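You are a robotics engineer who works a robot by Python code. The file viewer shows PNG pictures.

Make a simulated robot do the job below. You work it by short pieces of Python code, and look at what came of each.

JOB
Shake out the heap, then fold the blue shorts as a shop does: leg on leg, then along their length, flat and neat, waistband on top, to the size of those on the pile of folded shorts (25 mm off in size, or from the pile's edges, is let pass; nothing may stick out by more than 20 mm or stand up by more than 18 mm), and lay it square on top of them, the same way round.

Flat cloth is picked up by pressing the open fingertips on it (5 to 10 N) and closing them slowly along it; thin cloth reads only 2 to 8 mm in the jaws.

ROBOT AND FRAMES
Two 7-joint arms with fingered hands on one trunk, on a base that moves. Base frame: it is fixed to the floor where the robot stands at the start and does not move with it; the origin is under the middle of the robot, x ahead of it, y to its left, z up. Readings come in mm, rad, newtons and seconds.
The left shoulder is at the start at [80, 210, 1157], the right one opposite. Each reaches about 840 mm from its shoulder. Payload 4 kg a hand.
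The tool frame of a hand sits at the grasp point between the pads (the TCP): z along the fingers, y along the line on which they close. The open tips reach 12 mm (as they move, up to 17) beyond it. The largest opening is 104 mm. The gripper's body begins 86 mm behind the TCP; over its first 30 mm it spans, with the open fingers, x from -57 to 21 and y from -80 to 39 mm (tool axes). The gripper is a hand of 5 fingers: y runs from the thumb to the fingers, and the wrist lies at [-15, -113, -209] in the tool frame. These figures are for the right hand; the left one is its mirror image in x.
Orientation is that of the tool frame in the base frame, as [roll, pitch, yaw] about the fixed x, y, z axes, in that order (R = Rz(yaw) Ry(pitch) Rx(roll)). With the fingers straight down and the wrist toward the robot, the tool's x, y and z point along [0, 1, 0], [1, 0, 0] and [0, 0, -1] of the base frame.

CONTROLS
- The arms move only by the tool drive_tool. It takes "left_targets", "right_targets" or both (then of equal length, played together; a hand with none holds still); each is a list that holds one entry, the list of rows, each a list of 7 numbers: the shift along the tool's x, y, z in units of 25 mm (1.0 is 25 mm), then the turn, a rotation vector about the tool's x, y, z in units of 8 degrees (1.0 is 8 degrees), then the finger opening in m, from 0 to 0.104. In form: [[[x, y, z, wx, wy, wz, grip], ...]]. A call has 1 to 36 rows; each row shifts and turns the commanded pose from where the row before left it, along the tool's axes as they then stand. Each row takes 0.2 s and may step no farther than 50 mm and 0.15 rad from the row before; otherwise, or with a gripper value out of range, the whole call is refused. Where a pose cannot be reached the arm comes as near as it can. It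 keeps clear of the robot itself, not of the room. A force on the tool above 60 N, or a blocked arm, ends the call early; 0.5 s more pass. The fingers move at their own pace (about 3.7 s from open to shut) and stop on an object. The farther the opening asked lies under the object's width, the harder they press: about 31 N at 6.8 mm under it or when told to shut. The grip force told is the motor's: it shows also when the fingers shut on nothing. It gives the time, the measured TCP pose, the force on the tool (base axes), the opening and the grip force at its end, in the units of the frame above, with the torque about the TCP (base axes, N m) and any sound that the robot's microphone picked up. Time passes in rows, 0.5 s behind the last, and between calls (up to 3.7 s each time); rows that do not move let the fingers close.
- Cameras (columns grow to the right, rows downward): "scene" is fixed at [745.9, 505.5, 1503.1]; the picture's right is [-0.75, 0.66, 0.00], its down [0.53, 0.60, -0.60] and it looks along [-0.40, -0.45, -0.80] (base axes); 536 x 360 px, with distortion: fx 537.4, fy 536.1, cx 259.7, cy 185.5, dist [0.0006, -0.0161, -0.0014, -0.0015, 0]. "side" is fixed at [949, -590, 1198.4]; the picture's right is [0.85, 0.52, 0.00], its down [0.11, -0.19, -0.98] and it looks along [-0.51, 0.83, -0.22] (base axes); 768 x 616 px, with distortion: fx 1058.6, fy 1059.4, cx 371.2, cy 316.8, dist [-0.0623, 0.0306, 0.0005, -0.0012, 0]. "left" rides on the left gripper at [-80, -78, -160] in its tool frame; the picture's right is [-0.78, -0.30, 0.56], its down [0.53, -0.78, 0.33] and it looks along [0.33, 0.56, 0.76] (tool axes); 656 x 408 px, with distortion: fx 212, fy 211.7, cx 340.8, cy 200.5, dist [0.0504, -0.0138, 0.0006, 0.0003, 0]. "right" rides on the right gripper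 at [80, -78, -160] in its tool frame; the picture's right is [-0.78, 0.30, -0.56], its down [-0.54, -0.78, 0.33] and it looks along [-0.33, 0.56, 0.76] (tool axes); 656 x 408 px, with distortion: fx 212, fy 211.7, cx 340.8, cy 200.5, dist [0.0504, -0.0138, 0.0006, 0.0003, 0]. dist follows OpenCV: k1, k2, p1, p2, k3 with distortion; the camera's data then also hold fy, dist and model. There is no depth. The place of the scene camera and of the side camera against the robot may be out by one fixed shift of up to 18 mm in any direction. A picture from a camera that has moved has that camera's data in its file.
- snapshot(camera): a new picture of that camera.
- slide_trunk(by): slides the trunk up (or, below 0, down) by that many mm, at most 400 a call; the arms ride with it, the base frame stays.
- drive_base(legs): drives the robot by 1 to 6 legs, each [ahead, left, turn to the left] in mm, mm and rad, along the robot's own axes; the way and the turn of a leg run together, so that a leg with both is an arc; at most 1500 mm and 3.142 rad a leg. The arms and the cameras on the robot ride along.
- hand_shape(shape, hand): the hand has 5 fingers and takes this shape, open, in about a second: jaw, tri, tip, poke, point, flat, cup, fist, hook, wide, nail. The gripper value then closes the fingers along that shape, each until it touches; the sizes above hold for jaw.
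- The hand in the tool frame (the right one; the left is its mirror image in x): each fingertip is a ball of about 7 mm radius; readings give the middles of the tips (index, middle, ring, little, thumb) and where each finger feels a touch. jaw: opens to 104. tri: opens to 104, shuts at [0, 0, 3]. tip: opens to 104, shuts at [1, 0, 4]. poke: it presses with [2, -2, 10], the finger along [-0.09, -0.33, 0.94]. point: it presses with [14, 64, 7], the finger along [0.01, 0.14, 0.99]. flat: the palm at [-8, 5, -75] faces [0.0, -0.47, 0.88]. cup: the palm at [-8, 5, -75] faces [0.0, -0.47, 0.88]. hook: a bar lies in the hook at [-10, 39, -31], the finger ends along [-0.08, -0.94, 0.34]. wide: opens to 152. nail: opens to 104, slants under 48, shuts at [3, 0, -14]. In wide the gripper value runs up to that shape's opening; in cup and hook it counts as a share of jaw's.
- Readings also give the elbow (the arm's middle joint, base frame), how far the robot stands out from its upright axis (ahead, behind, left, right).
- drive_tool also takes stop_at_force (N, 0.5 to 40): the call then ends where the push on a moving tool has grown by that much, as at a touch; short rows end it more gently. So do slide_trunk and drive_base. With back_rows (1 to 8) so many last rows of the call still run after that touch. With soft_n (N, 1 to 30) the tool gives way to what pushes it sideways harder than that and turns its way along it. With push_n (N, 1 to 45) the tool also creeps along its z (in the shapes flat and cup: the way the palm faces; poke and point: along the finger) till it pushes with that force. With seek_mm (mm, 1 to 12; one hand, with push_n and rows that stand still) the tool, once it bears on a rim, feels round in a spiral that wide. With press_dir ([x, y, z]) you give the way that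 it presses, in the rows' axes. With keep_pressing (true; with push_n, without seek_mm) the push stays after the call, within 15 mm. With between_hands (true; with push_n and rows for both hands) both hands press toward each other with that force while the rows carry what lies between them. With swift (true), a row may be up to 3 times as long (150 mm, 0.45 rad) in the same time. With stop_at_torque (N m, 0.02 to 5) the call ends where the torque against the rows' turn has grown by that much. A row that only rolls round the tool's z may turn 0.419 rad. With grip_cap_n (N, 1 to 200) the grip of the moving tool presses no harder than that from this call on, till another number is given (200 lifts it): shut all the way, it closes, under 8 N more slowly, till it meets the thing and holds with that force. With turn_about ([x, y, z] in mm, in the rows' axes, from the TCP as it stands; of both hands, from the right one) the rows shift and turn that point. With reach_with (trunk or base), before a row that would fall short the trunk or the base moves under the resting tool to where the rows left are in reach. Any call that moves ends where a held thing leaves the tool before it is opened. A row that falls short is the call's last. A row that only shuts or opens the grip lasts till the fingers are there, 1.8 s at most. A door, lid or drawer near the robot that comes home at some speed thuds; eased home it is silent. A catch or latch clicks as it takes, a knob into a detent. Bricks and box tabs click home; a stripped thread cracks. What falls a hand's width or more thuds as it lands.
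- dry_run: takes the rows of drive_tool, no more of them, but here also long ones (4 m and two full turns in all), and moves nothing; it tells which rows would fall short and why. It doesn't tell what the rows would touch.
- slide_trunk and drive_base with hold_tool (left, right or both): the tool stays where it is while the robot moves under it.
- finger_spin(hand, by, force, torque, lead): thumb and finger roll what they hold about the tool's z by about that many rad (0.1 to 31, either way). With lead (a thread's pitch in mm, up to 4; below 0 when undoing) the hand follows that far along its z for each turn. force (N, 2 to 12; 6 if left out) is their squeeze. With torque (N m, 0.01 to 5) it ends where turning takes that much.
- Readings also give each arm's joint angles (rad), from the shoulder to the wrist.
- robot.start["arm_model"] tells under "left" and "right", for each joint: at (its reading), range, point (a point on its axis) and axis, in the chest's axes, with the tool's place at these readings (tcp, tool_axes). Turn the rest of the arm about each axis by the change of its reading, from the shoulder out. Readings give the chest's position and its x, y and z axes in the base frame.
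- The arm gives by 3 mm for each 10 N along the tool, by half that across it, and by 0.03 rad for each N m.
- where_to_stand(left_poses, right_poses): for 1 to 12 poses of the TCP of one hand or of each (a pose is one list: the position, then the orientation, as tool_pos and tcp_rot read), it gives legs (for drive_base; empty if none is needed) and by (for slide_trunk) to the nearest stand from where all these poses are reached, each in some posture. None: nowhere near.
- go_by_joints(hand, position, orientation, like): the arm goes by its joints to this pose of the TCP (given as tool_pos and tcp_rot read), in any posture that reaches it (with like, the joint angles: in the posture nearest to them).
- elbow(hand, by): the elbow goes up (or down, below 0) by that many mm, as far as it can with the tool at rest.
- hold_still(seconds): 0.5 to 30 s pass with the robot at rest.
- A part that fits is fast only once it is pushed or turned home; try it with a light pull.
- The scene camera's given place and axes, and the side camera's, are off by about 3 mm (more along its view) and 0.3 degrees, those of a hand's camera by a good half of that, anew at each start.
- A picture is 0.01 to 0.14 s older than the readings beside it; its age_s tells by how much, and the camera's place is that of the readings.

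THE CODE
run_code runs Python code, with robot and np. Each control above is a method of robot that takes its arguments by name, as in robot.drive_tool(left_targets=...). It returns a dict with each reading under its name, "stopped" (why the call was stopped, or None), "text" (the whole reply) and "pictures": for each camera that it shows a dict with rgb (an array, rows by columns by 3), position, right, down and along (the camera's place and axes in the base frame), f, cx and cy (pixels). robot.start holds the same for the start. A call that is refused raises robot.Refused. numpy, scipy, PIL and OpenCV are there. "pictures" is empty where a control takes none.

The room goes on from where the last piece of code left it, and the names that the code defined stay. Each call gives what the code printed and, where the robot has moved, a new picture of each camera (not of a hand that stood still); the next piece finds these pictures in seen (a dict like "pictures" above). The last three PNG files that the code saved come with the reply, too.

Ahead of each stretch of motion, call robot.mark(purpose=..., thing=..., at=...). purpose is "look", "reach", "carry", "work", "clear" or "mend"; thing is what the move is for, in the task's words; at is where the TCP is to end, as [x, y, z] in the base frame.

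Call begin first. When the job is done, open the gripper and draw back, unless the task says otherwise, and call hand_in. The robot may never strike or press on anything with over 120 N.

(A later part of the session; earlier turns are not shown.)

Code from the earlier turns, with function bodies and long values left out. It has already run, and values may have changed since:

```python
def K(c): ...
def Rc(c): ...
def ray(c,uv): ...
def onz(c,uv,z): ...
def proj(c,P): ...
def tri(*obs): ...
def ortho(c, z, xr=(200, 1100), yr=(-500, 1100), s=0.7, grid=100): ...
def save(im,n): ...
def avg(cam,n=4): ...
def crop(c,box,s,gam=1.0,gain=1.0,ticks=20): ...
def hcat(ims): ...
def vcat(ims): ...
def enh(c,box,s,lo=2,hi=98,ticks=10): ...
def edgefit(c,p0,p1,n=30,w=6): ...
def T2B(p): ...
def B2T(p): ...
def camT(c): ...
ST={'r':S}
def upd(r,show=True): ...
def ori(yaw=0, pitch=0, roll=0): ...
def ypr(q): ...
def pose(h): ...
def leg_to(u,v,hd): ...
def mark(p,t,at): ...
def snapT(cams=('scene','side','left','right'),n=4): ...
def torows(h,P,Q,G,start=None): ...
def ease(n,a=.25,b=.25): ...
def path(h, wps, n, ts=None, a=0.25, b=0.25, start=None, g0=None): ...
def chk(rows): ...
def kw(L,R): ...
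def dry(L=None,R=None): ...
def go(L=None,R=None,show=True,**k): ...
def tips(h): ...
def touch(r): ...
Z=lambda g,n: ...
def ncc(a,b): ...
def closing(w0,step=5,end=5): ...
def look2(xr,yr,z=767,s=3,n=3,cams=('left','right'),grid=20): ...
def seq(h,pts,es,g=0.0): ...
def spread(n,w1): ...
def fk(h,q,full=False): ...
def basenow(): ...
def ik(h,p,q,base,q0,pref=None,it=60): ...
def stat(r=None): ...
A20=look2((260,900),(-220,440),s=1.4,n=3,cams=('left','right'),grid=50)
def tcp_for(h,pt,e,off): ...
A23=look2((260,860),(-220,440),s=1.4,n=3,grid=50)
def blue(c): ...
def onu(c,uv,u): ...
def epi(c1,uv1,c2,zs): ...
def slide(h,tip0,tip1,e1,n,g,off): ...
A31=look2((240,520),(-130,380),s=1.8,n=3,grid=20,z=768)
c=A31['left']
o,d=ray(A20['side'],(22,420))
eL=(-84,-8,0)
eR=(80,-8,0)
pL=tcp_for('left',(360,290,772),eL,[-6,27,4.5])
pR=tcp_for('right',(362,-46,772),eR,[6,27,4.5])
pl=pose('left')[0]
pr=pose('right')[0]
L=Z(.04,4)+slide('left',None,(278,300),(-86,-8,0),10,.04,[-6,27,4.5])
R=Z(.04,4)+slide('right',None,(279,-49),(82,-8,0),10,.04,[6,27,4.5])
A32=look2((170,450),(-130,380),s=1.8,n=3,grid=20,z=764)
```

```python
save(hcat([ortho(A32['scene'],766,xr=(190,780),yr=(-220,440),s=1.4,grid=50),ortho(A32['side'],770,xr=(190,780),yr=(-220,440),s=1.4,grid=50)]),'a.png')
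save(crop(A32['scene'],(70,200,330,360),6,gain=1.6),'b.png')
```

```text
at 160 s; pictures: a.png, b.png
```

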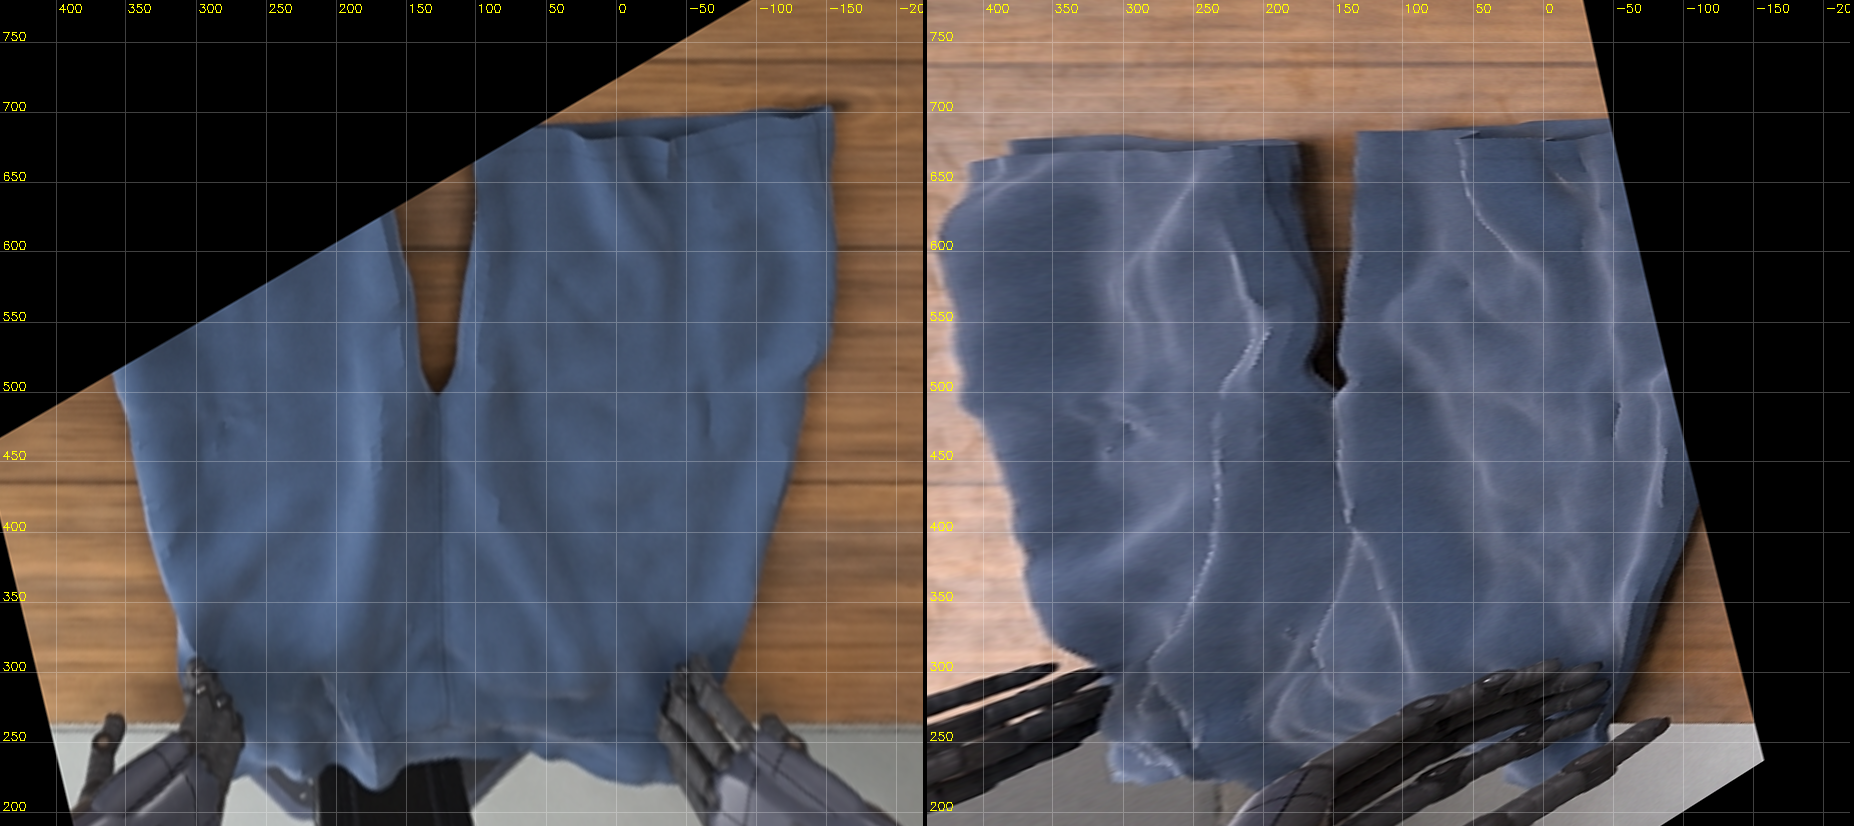

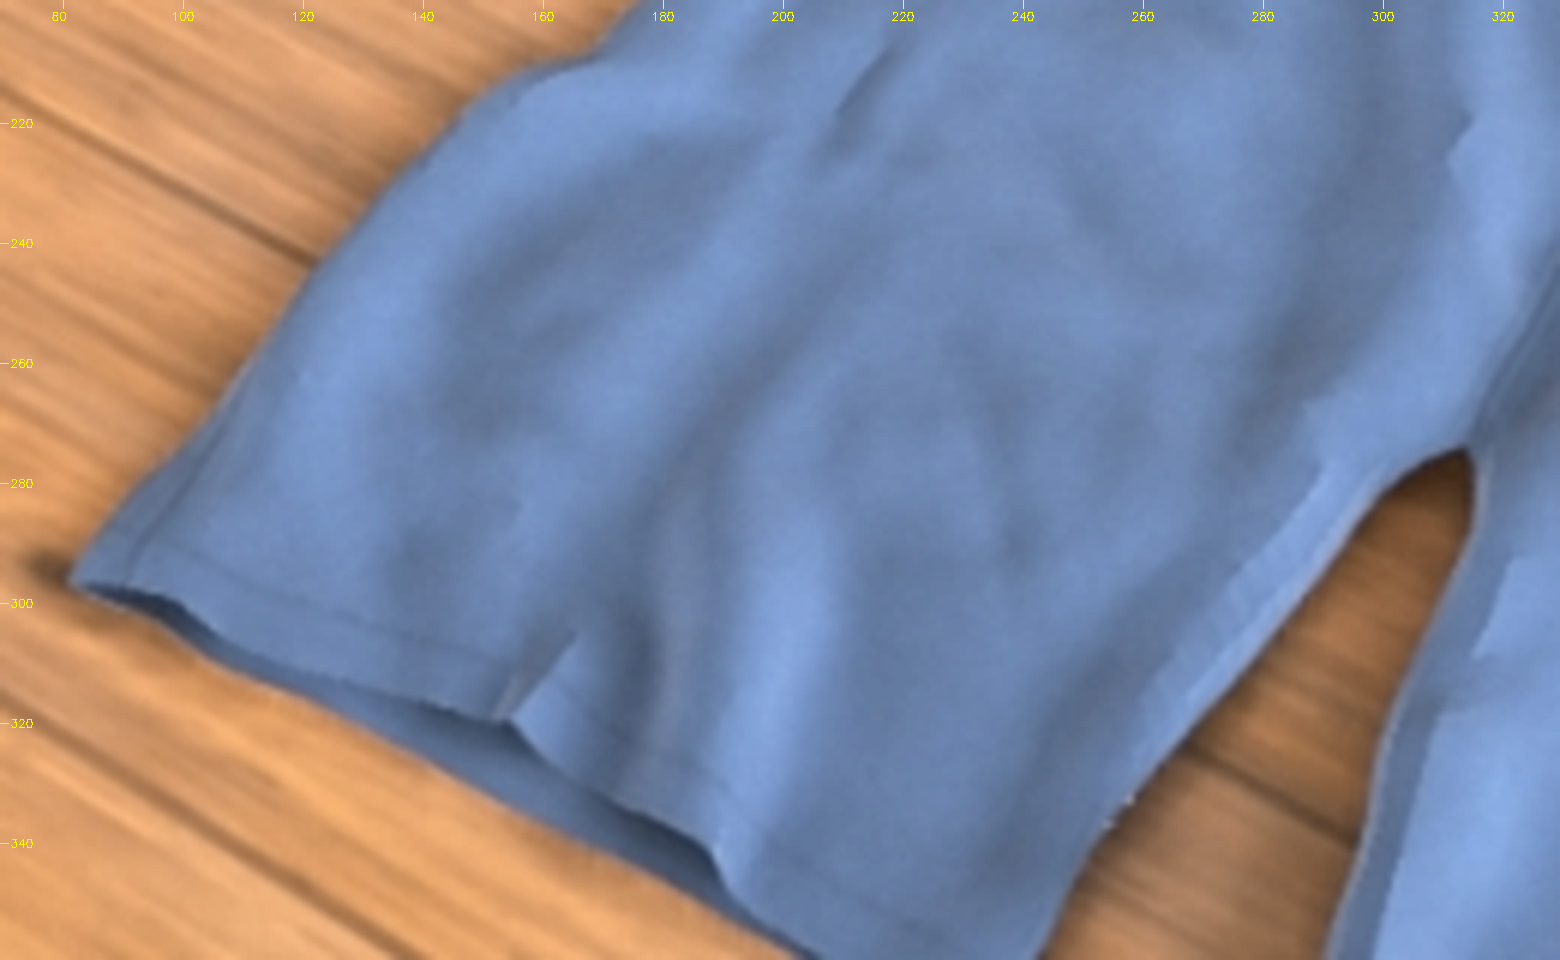

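```python
eR=(0,0,0);pr=pose('right')[0]
pR=np.array([636,-72,778.])
R=path('right',[(pr+[6,-2,45],(78,-6,0),56),((480,-85,860),(35,-2,0),56),(pR+[-8,0,45],eR,56),(pR,eR,56)],17)
dry(None,R)
mark('reach','right leg of the blue shorts',pR)
r=go(None,R)
mark('work','smooth the right leg of the blue shorts',pR+[2,-24,0])
r=go(None,Z(.056,3)+path('right',[(pose('right')[0]+[3,-24,0],eR)],5),push_n=4);print(tips('right').round())
A33=snapT(('scene','side','right'),3)
save(hcat([ortho(A33['scene'],766,xr=(400,780),yr=(-220,200),s=2,grid=50),ortho(A33['right'],766,xr=(400,780),yr=(-220,200),s=2,grid=50)]),'a.png')
```

```text
steps [(np.float64(41.7), np.float64(0.174))]
every row is in reach
right fingertips at the last pose, as now bent (base frame): [[650.0, 145.0, 771.0], [654.0, 127.0, 771.0], [660.0, 113.0, 776.0], [667.0, 100.0, 788.0], [598.0, 121.0, 772.0]]
Traceback (most recent call last):
  File "code63", line 7, in <module>
    r=go(None,R)
  File "code10", line 38, in go
    r=robot.drive_tool(**kw(L,R),**k)
Refused: row 8 steps farther than a row can; nothing moved
at 160 s; pictures: scene, side
```

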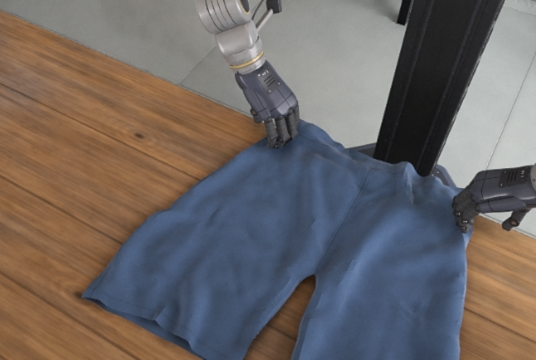

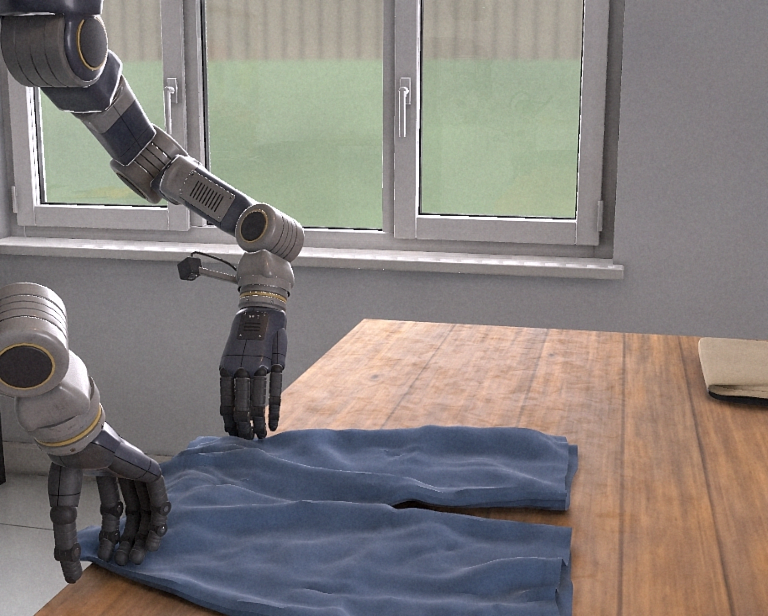

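```python
def fit(fn,n0):
    for n in range(n0,37):
        out=fn(n);outs=out if isinstance(out,tuple) else (out,)
        if all(chk(o)[0]<48 and chk(o)[1]<.145 for o in outs):return out
    raise Exception('too long')
R=fit(lambda n:path('right',[(pr+[6,-2,45],(76,-6,0),56),((480,-85,860),(36,-2,0),56),(pR+[-8,0,45],(3,0,0),56),(pR,eR,56)],n),15);print(len(R))
mark('reach','right leg of the blue shorts',pR)
r=go(None,R)
mark('work','smooth the right leg of the blue shorts',pR+[2,-24,0])
r=go(None,Z(.056,3)+path('right',[(pose('right')[0]+[3,-24,0],eR)],5),push_n=4);print(tips('right').round())
A33=snapT(('scene','side','right'),3)
save(hcat([ortho(A33['scene'],766,xr=(400,780),yr=(-220,200),s=2,grid=50),ortho(A33['right'],766,xr=(400,780),yr=(-220,200),s=2,grid=50)]),'a.png')
```

```text
18
stopped: None clock 164.3
left T [282.5 325.8 777.7] ypr [-85.6  -7.8   0.2] F [ 3.4 -0.9  6.5] w 40.6 gf 0.0 elb [  50.  578. 1075.]
right T [635.1 -70.2 774.8] ypr [ 0.4 -0.3 -0.6] F [-1.4 -1.7  2.9] w 56.2 gf 0.0 elb [ 260. -214. 1061.]
base T [-33. 116.] hd 0.0 chest z 1238.2
q [1.494, 0.963, -2.1, 1.775, 1.312, -1.005, -1.136] [0.433, 0.953, -1.379, 0.81, 0.614, -0.714, 0.606]
stopped: None clock 166.5
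left T [282.5 325.8 777.9] ypr [-85.6  -7.7   0.2] F [ 3.9 -1.1  7.1] w 39.8 gf 0.0 elb [  50.  578. 1075.]
right T [637.9 -94.4 773.7] ypr [ 0.1 -0.   0.1] F [-0.3  3.2  5.9] w 56.2 gf 0.1 elb [ 254. -222. 1061.]
base T [-33. 116.] hd 0.0 chest z 1238.2
q [1.494, 0.963, -2.098, 1.775, 1.314, -1.005, -1.136] [0.475, 0.951, -1.363, 0.789, 0.663, -0.681, 0.524]
[[ 673.  -89.  769.]
 [ 673. -106.  770.]
 [ 674. -122.  773.]
 [ 675. -136.  787.]
 [ 601.  -93.  771.]]
at 166 s; pictures: scene, right, side, a.png
```

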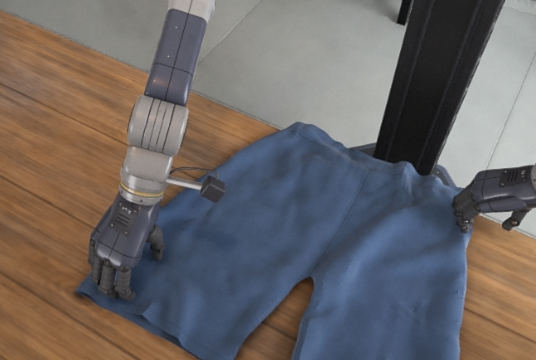

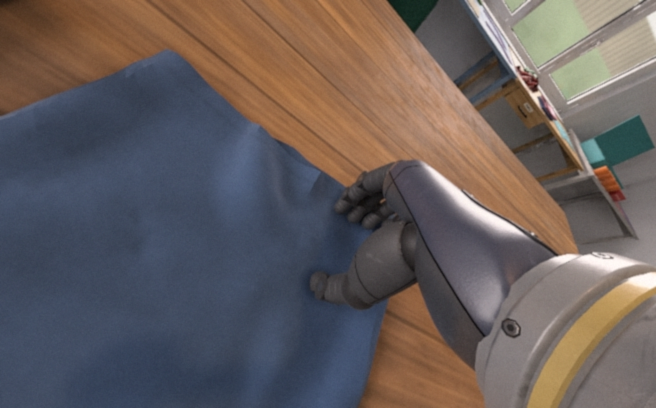

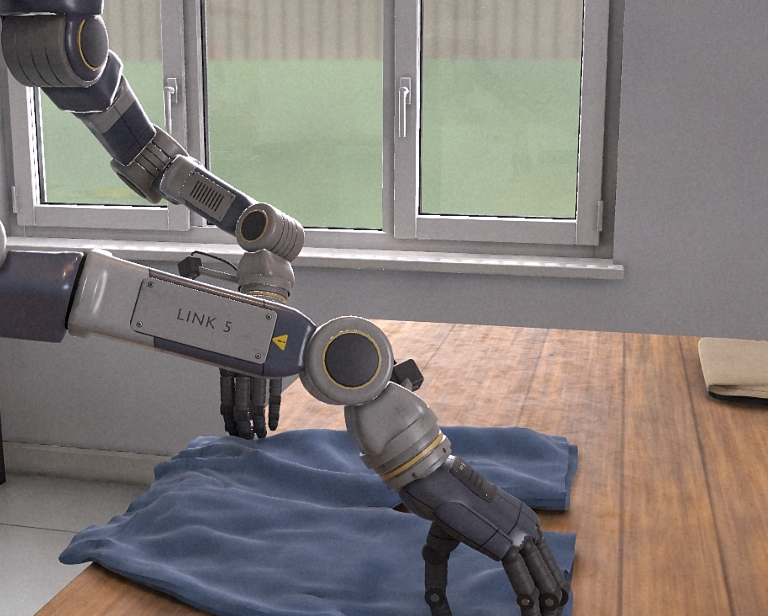

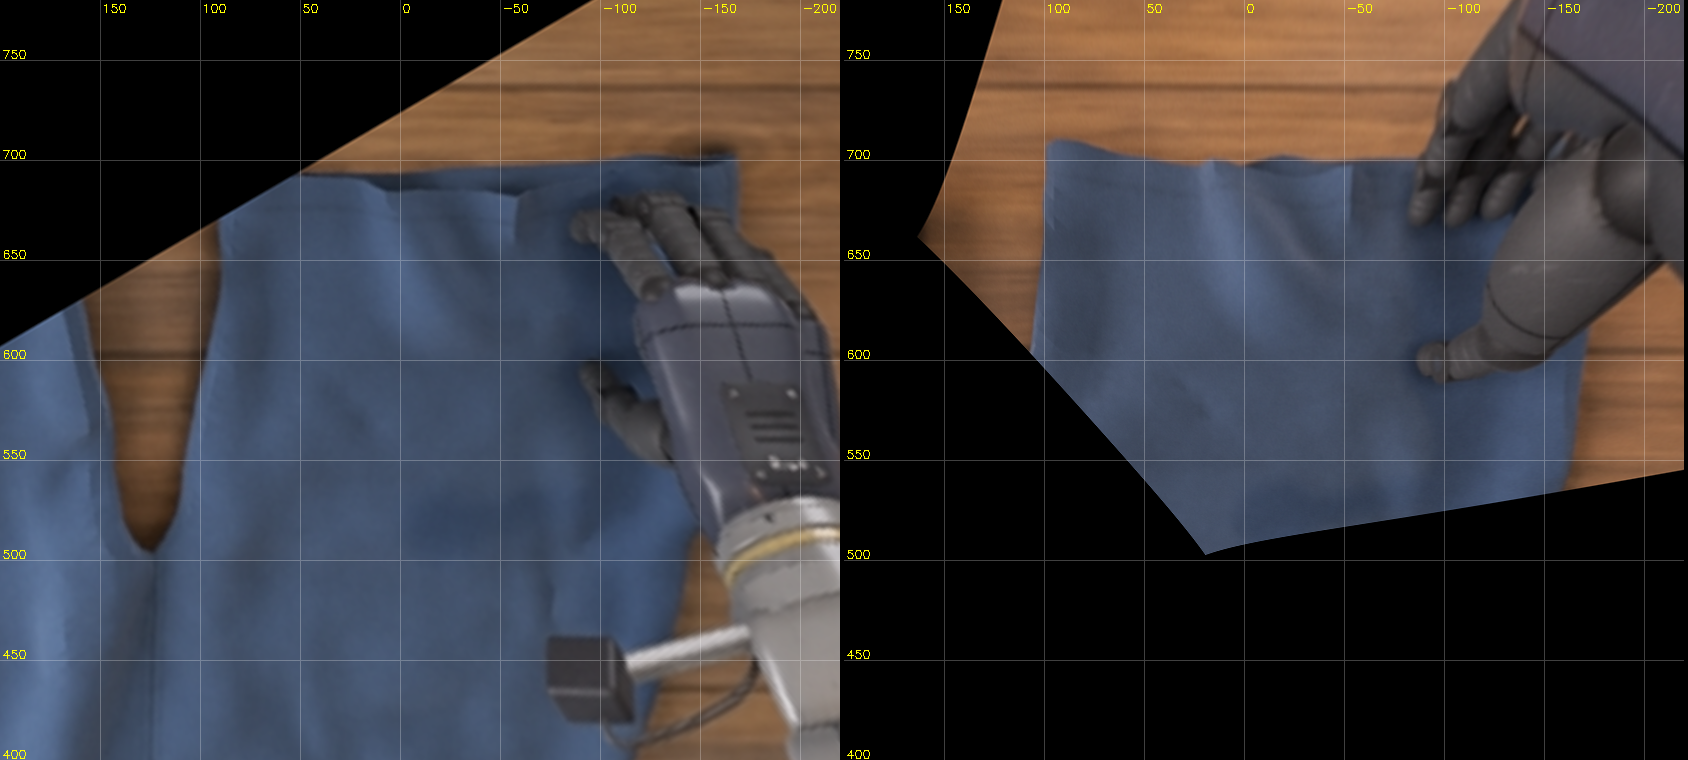

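```python
pl=pose('left')[0];pr=pose('right')[0]
def mk(n):
    L=path('left',[(pl+[0,4,38],(-86,-4,0),62),((243,335,835),(-90,35,0),62)],n)
    R=path('right',[(pr+[0,0,45],(0,0,0),70),((600,90,880),(0,0,0),70)],n);return L,R
L,R=fit(mk,9);dry(L,R)
mark('reach','left side seam of the blue shorts',[243,335,835])
r=go(L,R)
mark('reach','left hem of the blue shorts',[620,305,880])
r=upd(robot.drive_base(legs=[leg_to(-10,330,0)],hold_tool='left'))
A34=look2((190,780),(60,460),s=1.5,n=3,grid=50,z=768,cams=('left','right','side'))
```

```text
steps [(np.float64(22.2), np.float64(0.129)), (np.float64(44.9), np.float64(0.002))]
every row is in reach
left fingertips at the last pose, as now bent (base frame): [[127.0, 369.0, 844.0], [144.0, 374.0, 844.0], [158.0, 382.0, 847.0], [172.0, 391.0, 858.0], [119.0, 415.0, 813.0]]
right fingertips at the last pose, as now bent (base frame): [[574.0, 289.0, 875.0], [579.0, 273.0, 875.0], [584.0, 257.0, 879.0], [591.0, 244.0, 891.0], [508.0, 263.0, 876.0]]
stopped: None clock 169.6
left T [242.1 335.7 831.4] ypr [-90.2  34.5  -0.3] F [ 1.6 -1.3 -1. ] w 62.0 gf 0.0 elb [ -23.  549. 1051.]
right T [600.8  89.6 879. ] ypr [-0.4  0.   0. ] F [ 0.5 -1.   1.8] w 71.4 gf 0.0 elb [ 301. -163. 1090.]
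base T [-33. 115.] hd 0.0 chest z 1237.7
q [1.799, 0.869, -2.009, 1.438, 2.114, -1.484, -1.981] [0.194, 1.07, -1.335, 1.098, 0.494, -1.136, 0.991]
stopped: None clock 174.7
left T [242.  336.1 831.5] ypr [-90.   34.5  -0.4] F [ 1.  -0.8 -1.2] w 62.0 gf 0.1 elb [  18.  720. 1002.]
right T [623.9 305.5 878.7] ypr [-0.3  0.   0. ] F [ 1.1 -0.4  1.2] w 71.4 gf 0.2 elb [ 325.   53. 1090.]
base T [ -5. 330.] hd -0.0 chest z 1238.1
q [1.785, 0.618, -2.402, 1.761, 1.78, -0.934, -1.669] [0.192, 1.07, -1.335, 1.096, 0.494, -1.134, 0.991]
at 175 s; pictures: scene, right, left, side, o.png
```

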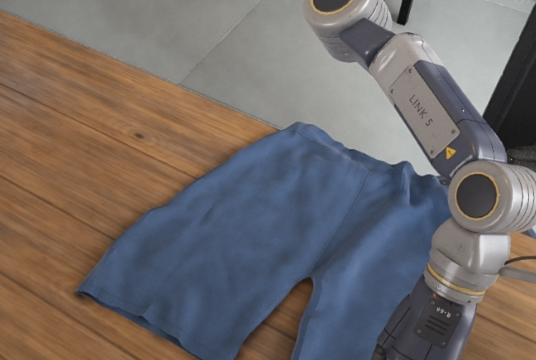

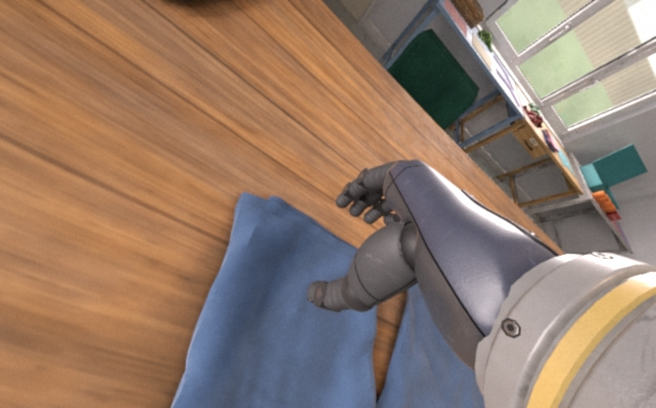

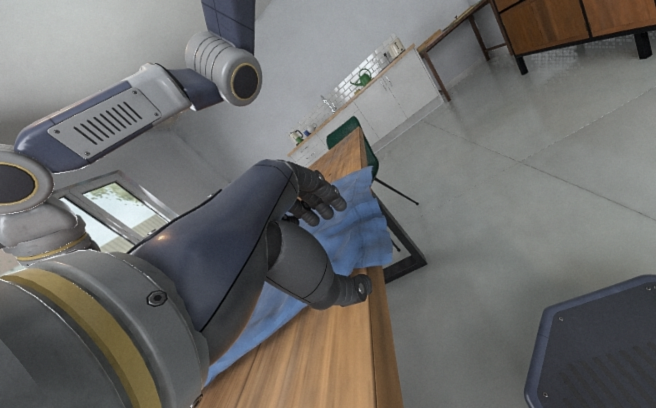

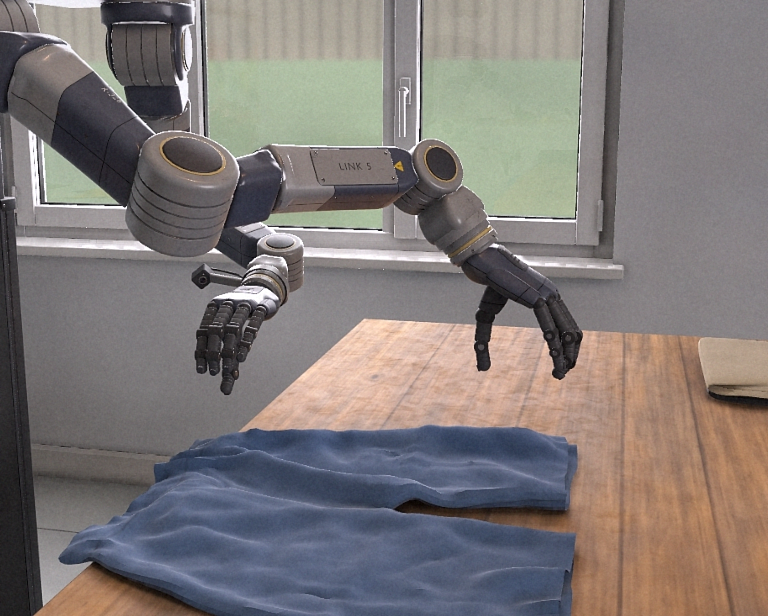

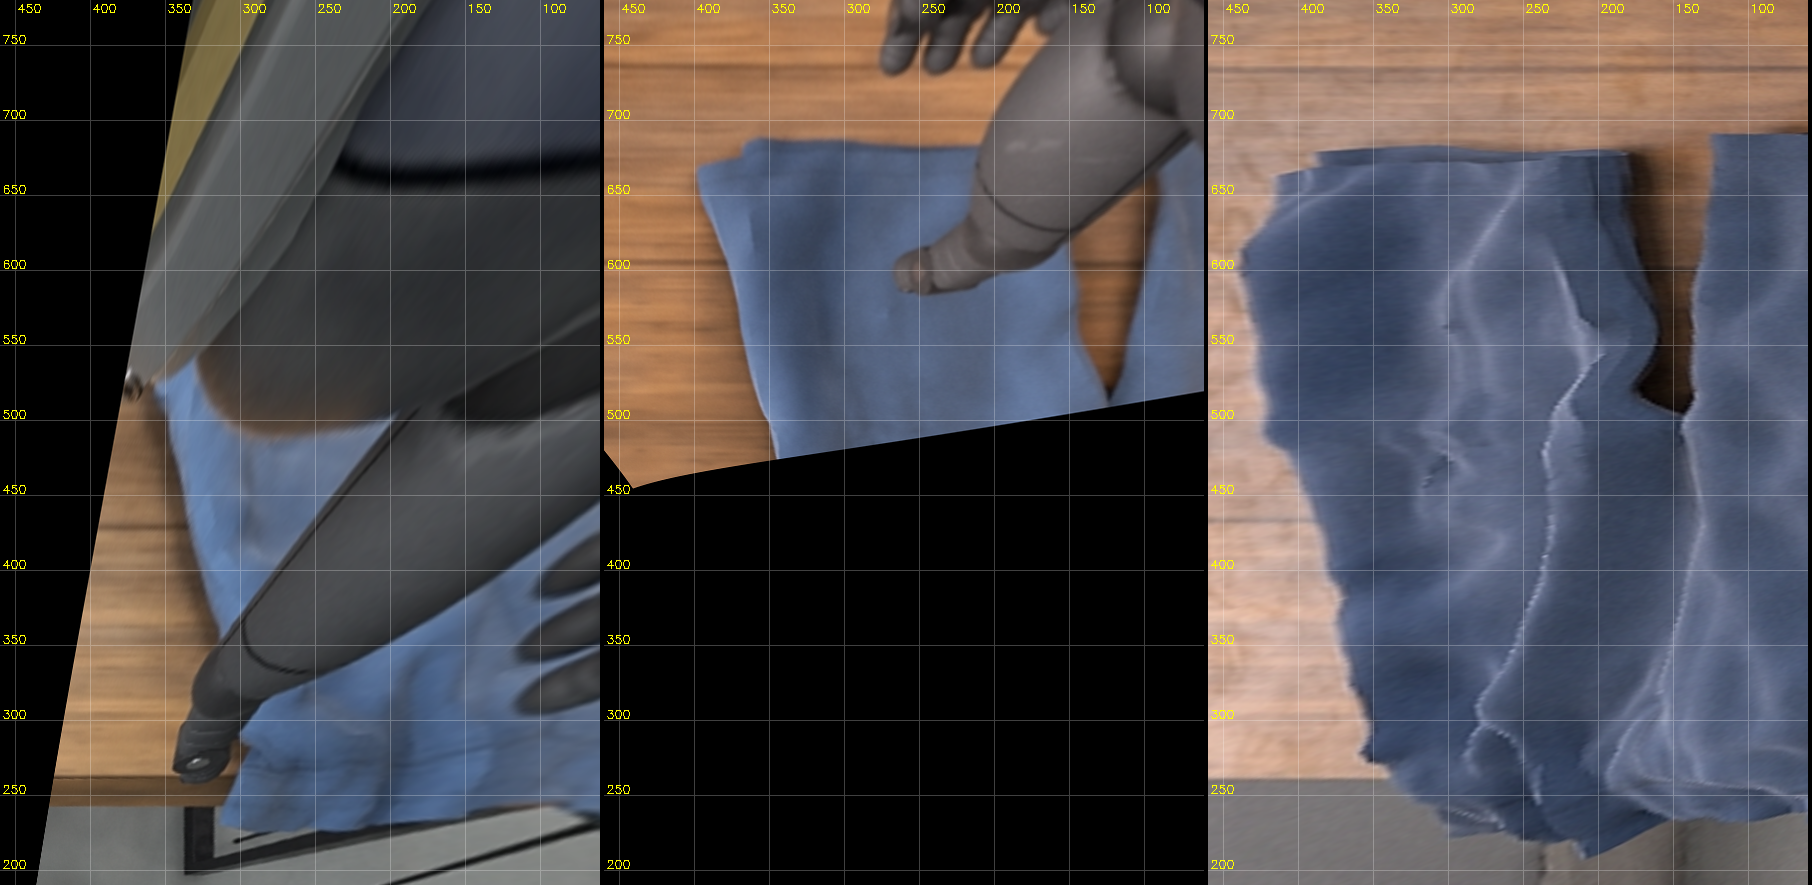

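```python
print(tri((A34['left'],(392,264)),(A32['left'],(392,201))), [onz(A34['left'],(392,264),z).round() for z in (750,760,770)])
save(hcat([crop(A34['left'],(320,150,420,310),6,gain=1.4,ticks=10),crop(A34['right'],(180,180,330,340),6,gain=1.5,ticks=10)]),'a.png')
b=basenow()
for h,p,e in [('left',(243,283,770),(-90,35,0)),('right',(615,368,773),(12,1,0))]:
    x,err,pts=ik(h,p,ori(*e),b,ST['r'][h+'_joint angles']);print(h,x.round(2),round(err,1),pts[[3,5]].round())
```

```text
(array([233.7, 306.1, 758.5]), [0.8, 0.8]) [array([238., 297., 750.]), array([234., 308., 760.]), array([229., 319., 770.])]
left [ 1.76  0.43 -2.47  1.51  1.77 -0.86 -1.82] 0.5 [[ 35. 673. 972.]
 [258. 496. 876.]]
right [-0.04  0.97 -1.39  0.74  0.49 -0.75  0.9 ] 0.0 [[ 318.  109. 1065.]
 [ 504.  329.  980.]]
at 175 s; pictures: a.png
```

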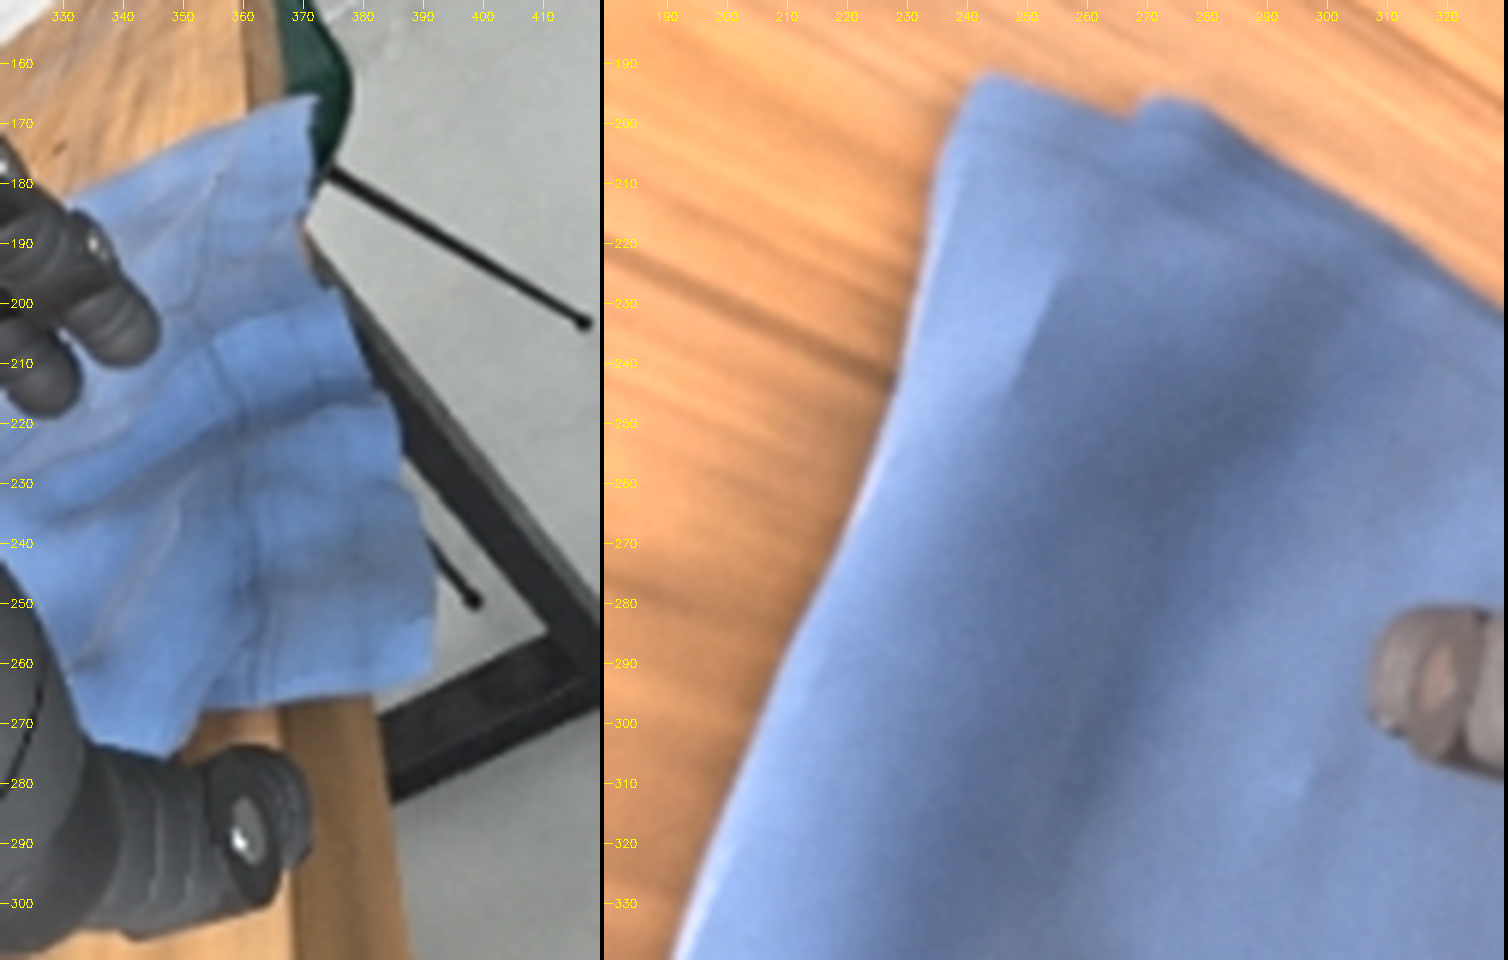

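```python
def mk(n):
    L=path('left',[((246,322,800),(-90,35,0),62),((247,298,772),(-90,35,0),62),((247,281,767),(-90,35,0),62)],n)
    R=path('right',[((620,367,825),(15,1,0),62),((620,367,778),(15,1,0),62)],n);return L,R
L,R=fit(mk,9);dry(L,R)
mark('reach','left side seam of the blue shorts',[247,281,767])
r=go(L,R)
A35=snapT(n=2)
save(hcat([crop(A35['left'],(290,130,420,320),5,gain=1.4,ticks=10),crop(A35['right'],(250,140,420,330),5,gain=1.5,ticks=10)]),'a.png')
```

```text
steps [(np.float64(14.0), np.float64(0.005)), (np.float64(22.1), np.float64(0.082))]
every row is in reach
left fingertips at the last pose, as now bent (base frame): [[152.0, 311.0, 785.0], [168.0, 316.0, 785.0], [182.0, 323.0, 789.0], [196.0, 332.0, 800.0], [138.0, 373.0, 742.0]]
right fingertips at the last pose, as now bent (base frame): [[506.0, 571.0, 775.0], [517.0, 557.0, 775.0], [525.0, 542.0, 779.0], [534.0, 531.0, 792.0], [438.0, 519.0, 775.0]]
stopped: None clock 177.0
left T [246.7 281.2 766.8] ypr [-90.2  34.9  -0.2] F [ 1.6 -1.4 -1. ] w 62.0 gf 0.1 elb [ 64. 695. 979.]
right T [620.4 367.5 778.3] ypr [15.   0.8 -0.1] F [ 0.5 -0.5  2.9] w 62.0 gf 0.0 elb [ 317.  104. 1066.]
base T [ -5. 330.] hd -0.0 chest z 1237.6
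q [1.525, 0.485, -2.388, 1.494, 1.906, -0.756, -1.852] [-0.009, 0.974, -1.37, 0.756, 0.532, -0.738, 0.801]
at 177 s; pictures: scene, right, left, side, a.png
```

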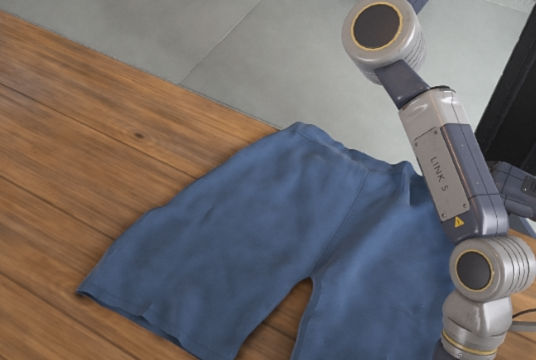

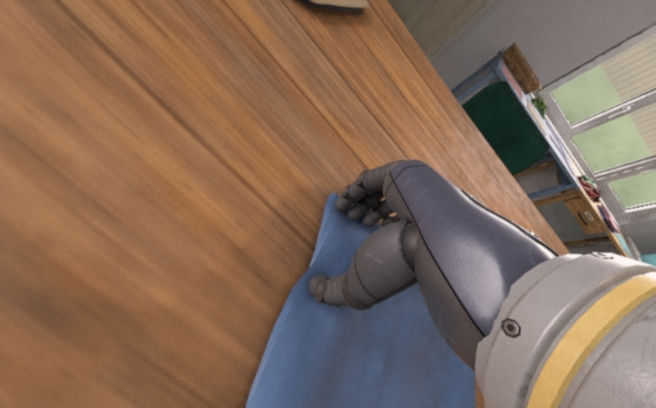

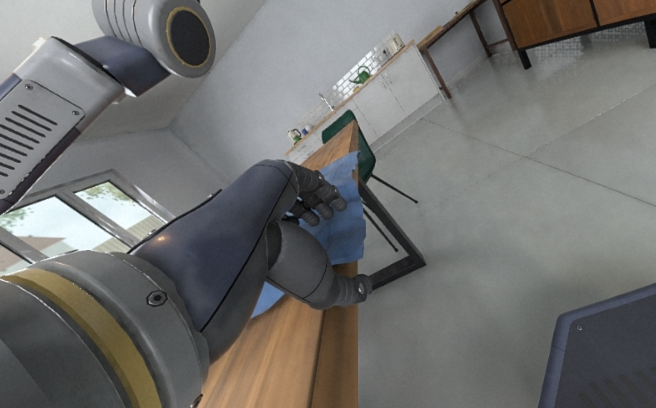

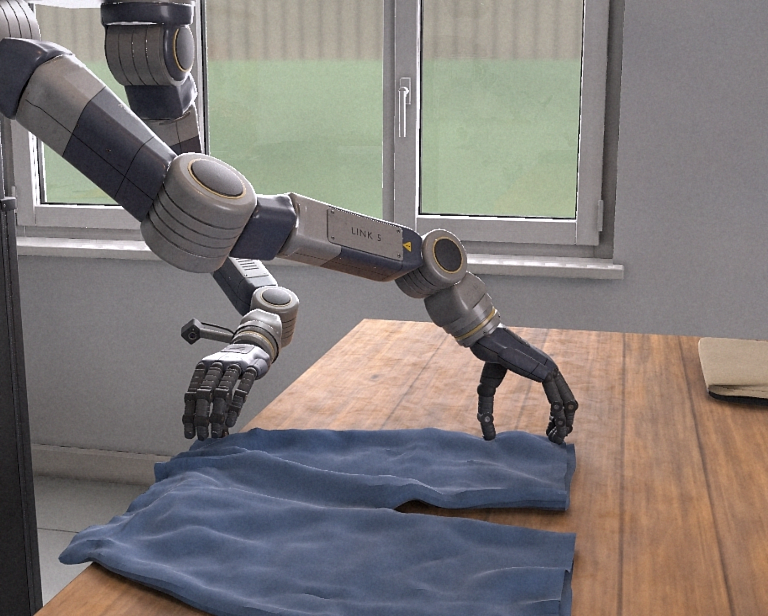

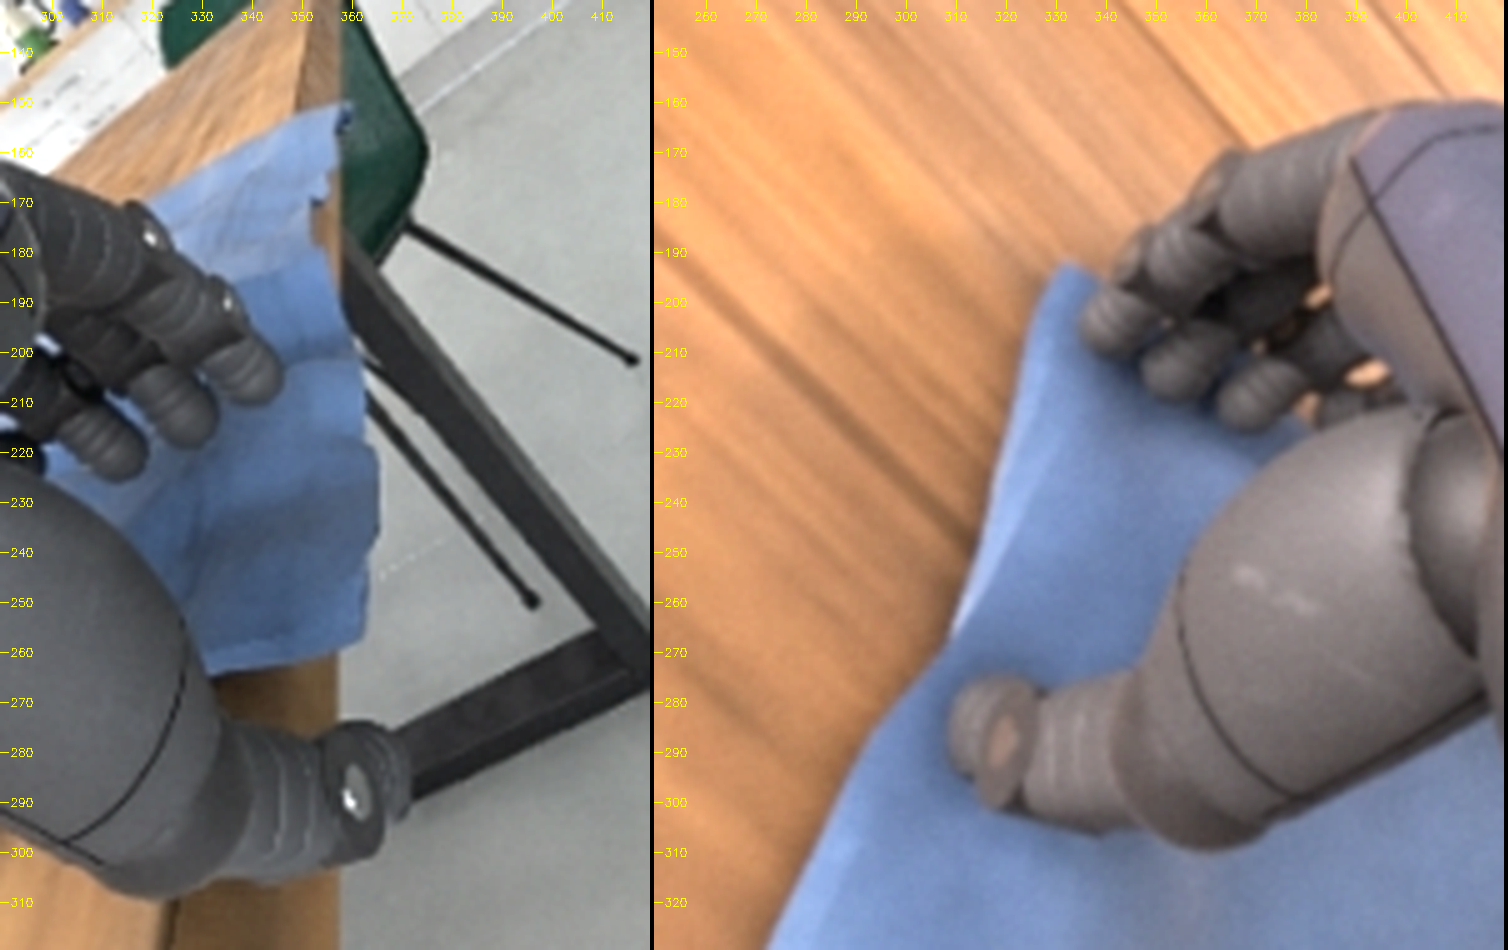

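```python
mark('reach','left side seam of the blue shorts',[247,277,768])
r=go(path('left',[((247,277,768),(-90,35,0),0)],3)+Z(0.0,2),None);print(r['left_fingertips'])
def closing_shift(w0,step=5,end=3,frac=-.5):
    rows=closing(w0,step,end);prev=w0
    out=[]
    for x in rows:
        w=x[6]*1000;d=(prev-max(w,8));prev=max(w,8);out.append([0,frac*d/25,0,0,0,0,x[6]])
    return out
mark('reach','left hem of the blue shorts',[598,361,773])
r=go(None,Z(.062,4)+closing_shift(62,frac=-.42),push_n=8);print(tips('right').round(),r['right_fingertips'])
A36=snapT(n=2)
save(hcat([crop(A36['left'],(290,130,420,320),5,gain=1.4,ticks=10),crop(A36['right'],(250,140,420,330),5,gain=1.5,ticks=10)]),'a.png')
```

```text
stopped: None clock 178.5
left T [247.  277.  768.3] ypr [-90.   35.1   0.5] F [ 1.4 -0.7 -1.5] w 23.0 gf 0.0 elb [ 63. 693. 978.]
right T [619.9 367.  778.3] ypr [14.9  0.8 -0.1] F [-0.1 -0.3  2.7] w 62.0 gf 0.1 elb [ 317.  104. 1066.]
base T [ -5. 330.] hd -0.0 chest z 1237.6
q [1.532, 0.48, -2.402, 1.501, 1.904, -0.735, -1.857] [-0.007, 0.974, -1.372, 0.759, 0.529, -0.74, 0.803]
[[-6.4, 14.8, 5.2], [10.5, 16.8, 4.4], [27.4, 15.9, 1.6], [41.9, 19.0, -11.8], [-0.9, -22.8, 2.8]]
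stopped: None clock 182.3
left T [247.3 276.7 769. ] ypr [-90.2  35.2   0.7] F [ 2.8 -1.4  1. ] w 0.0 gf 31.1 elb [ 63. 693. 978.]
right T [599.7 361.3 772.9] ypr [15.   1.4 -0.1] F [3.6 0.4 9.5] w 12.1 gf 30.9 elb [ 307.   88. 1053.]
base T [ -5. 330.] hd -0.0 chest z 1237.6
q [1.531, 0.478, -2.398, 1.501, 1.902, -0.737, -1.857] [0.063, 0.92, -1.391, 0.874, 0.438, -0.771, 0.86]
[[611. 373. 769.]
 [616. 355. 770.]
 [619. 338. 772.]
 [622. 324. 784.]
 [600. 364. 775.]] [[8.8, 14.2, 4.4], [-10.1, 13.8, 2.9], [-27.8, 12.9, 1.2], [-42.2, 11.8, -11.2], [2.4, 1.2, -2.2]]
at 183 s; pictures: scene, right, left, side, a.png
```

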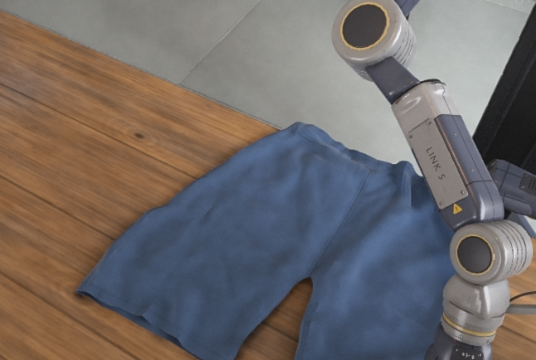

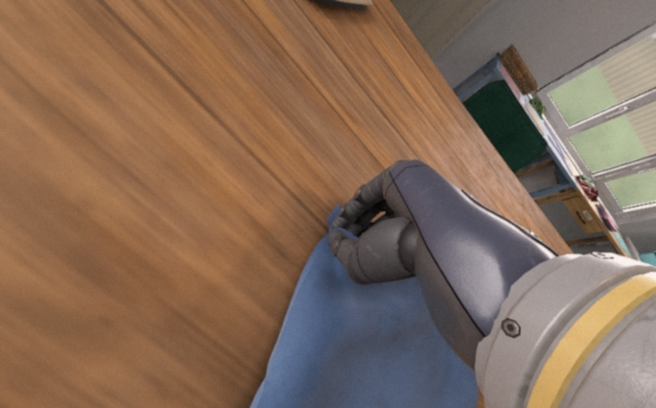

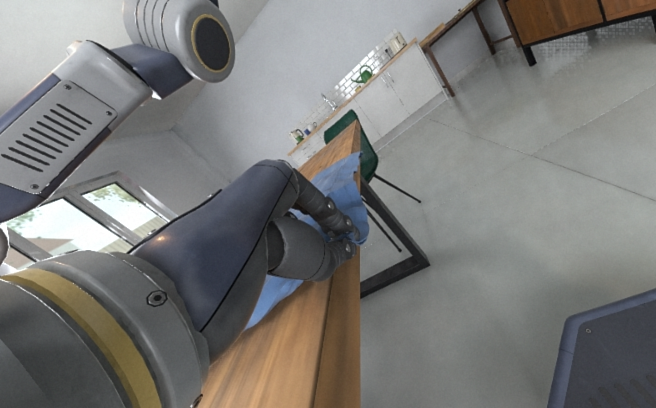

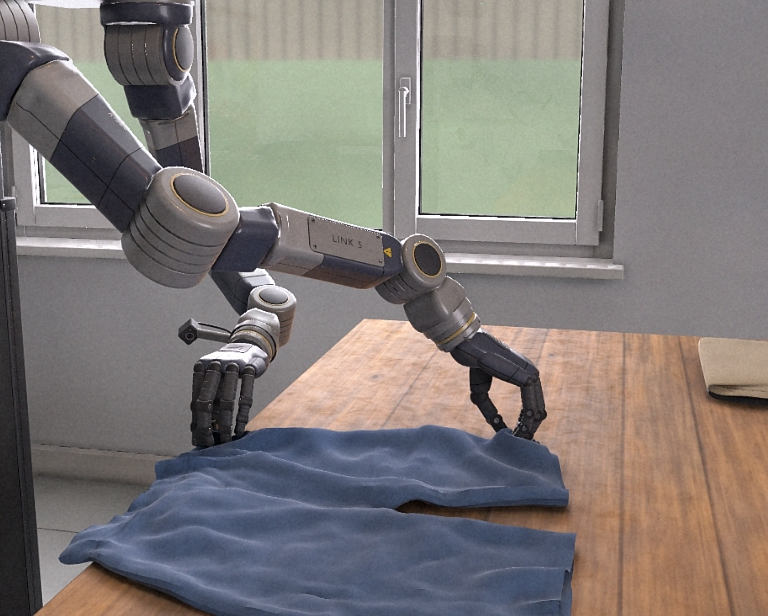

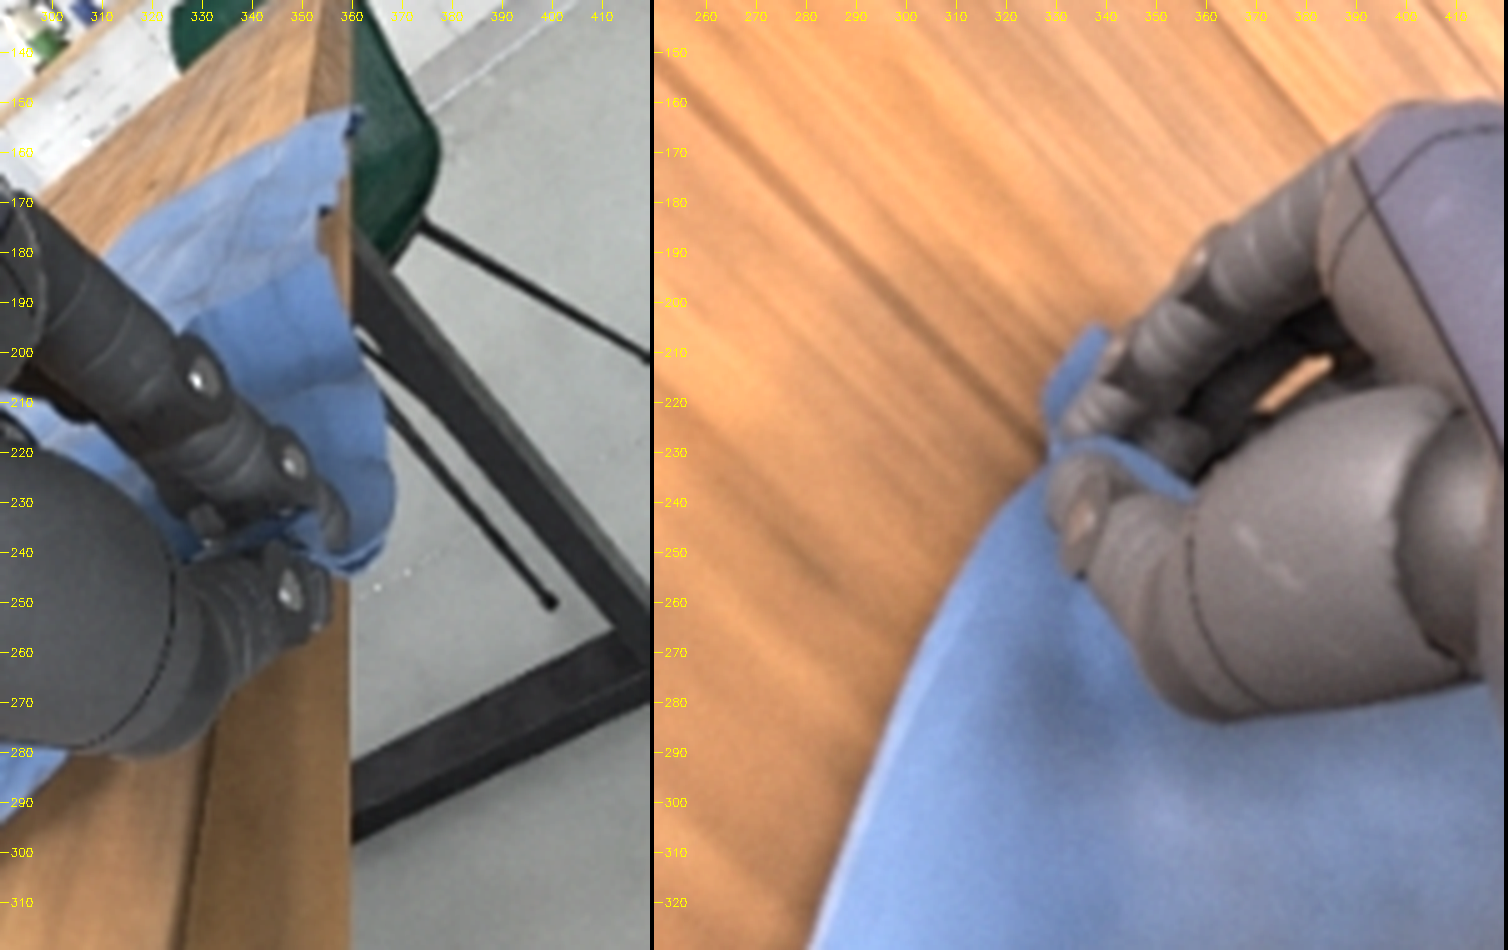

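```python
A=look2((150,800),(-300,500),z=766)
save(hcat([A['left']['rgb'],A['right']['rgb']]),'h.png') if False else None
print(A.keys())
```

```text
dict_keys(['scene', 'side', 'left', 'right'])
at 183 s; pictures: none, as the robot has not moved
```

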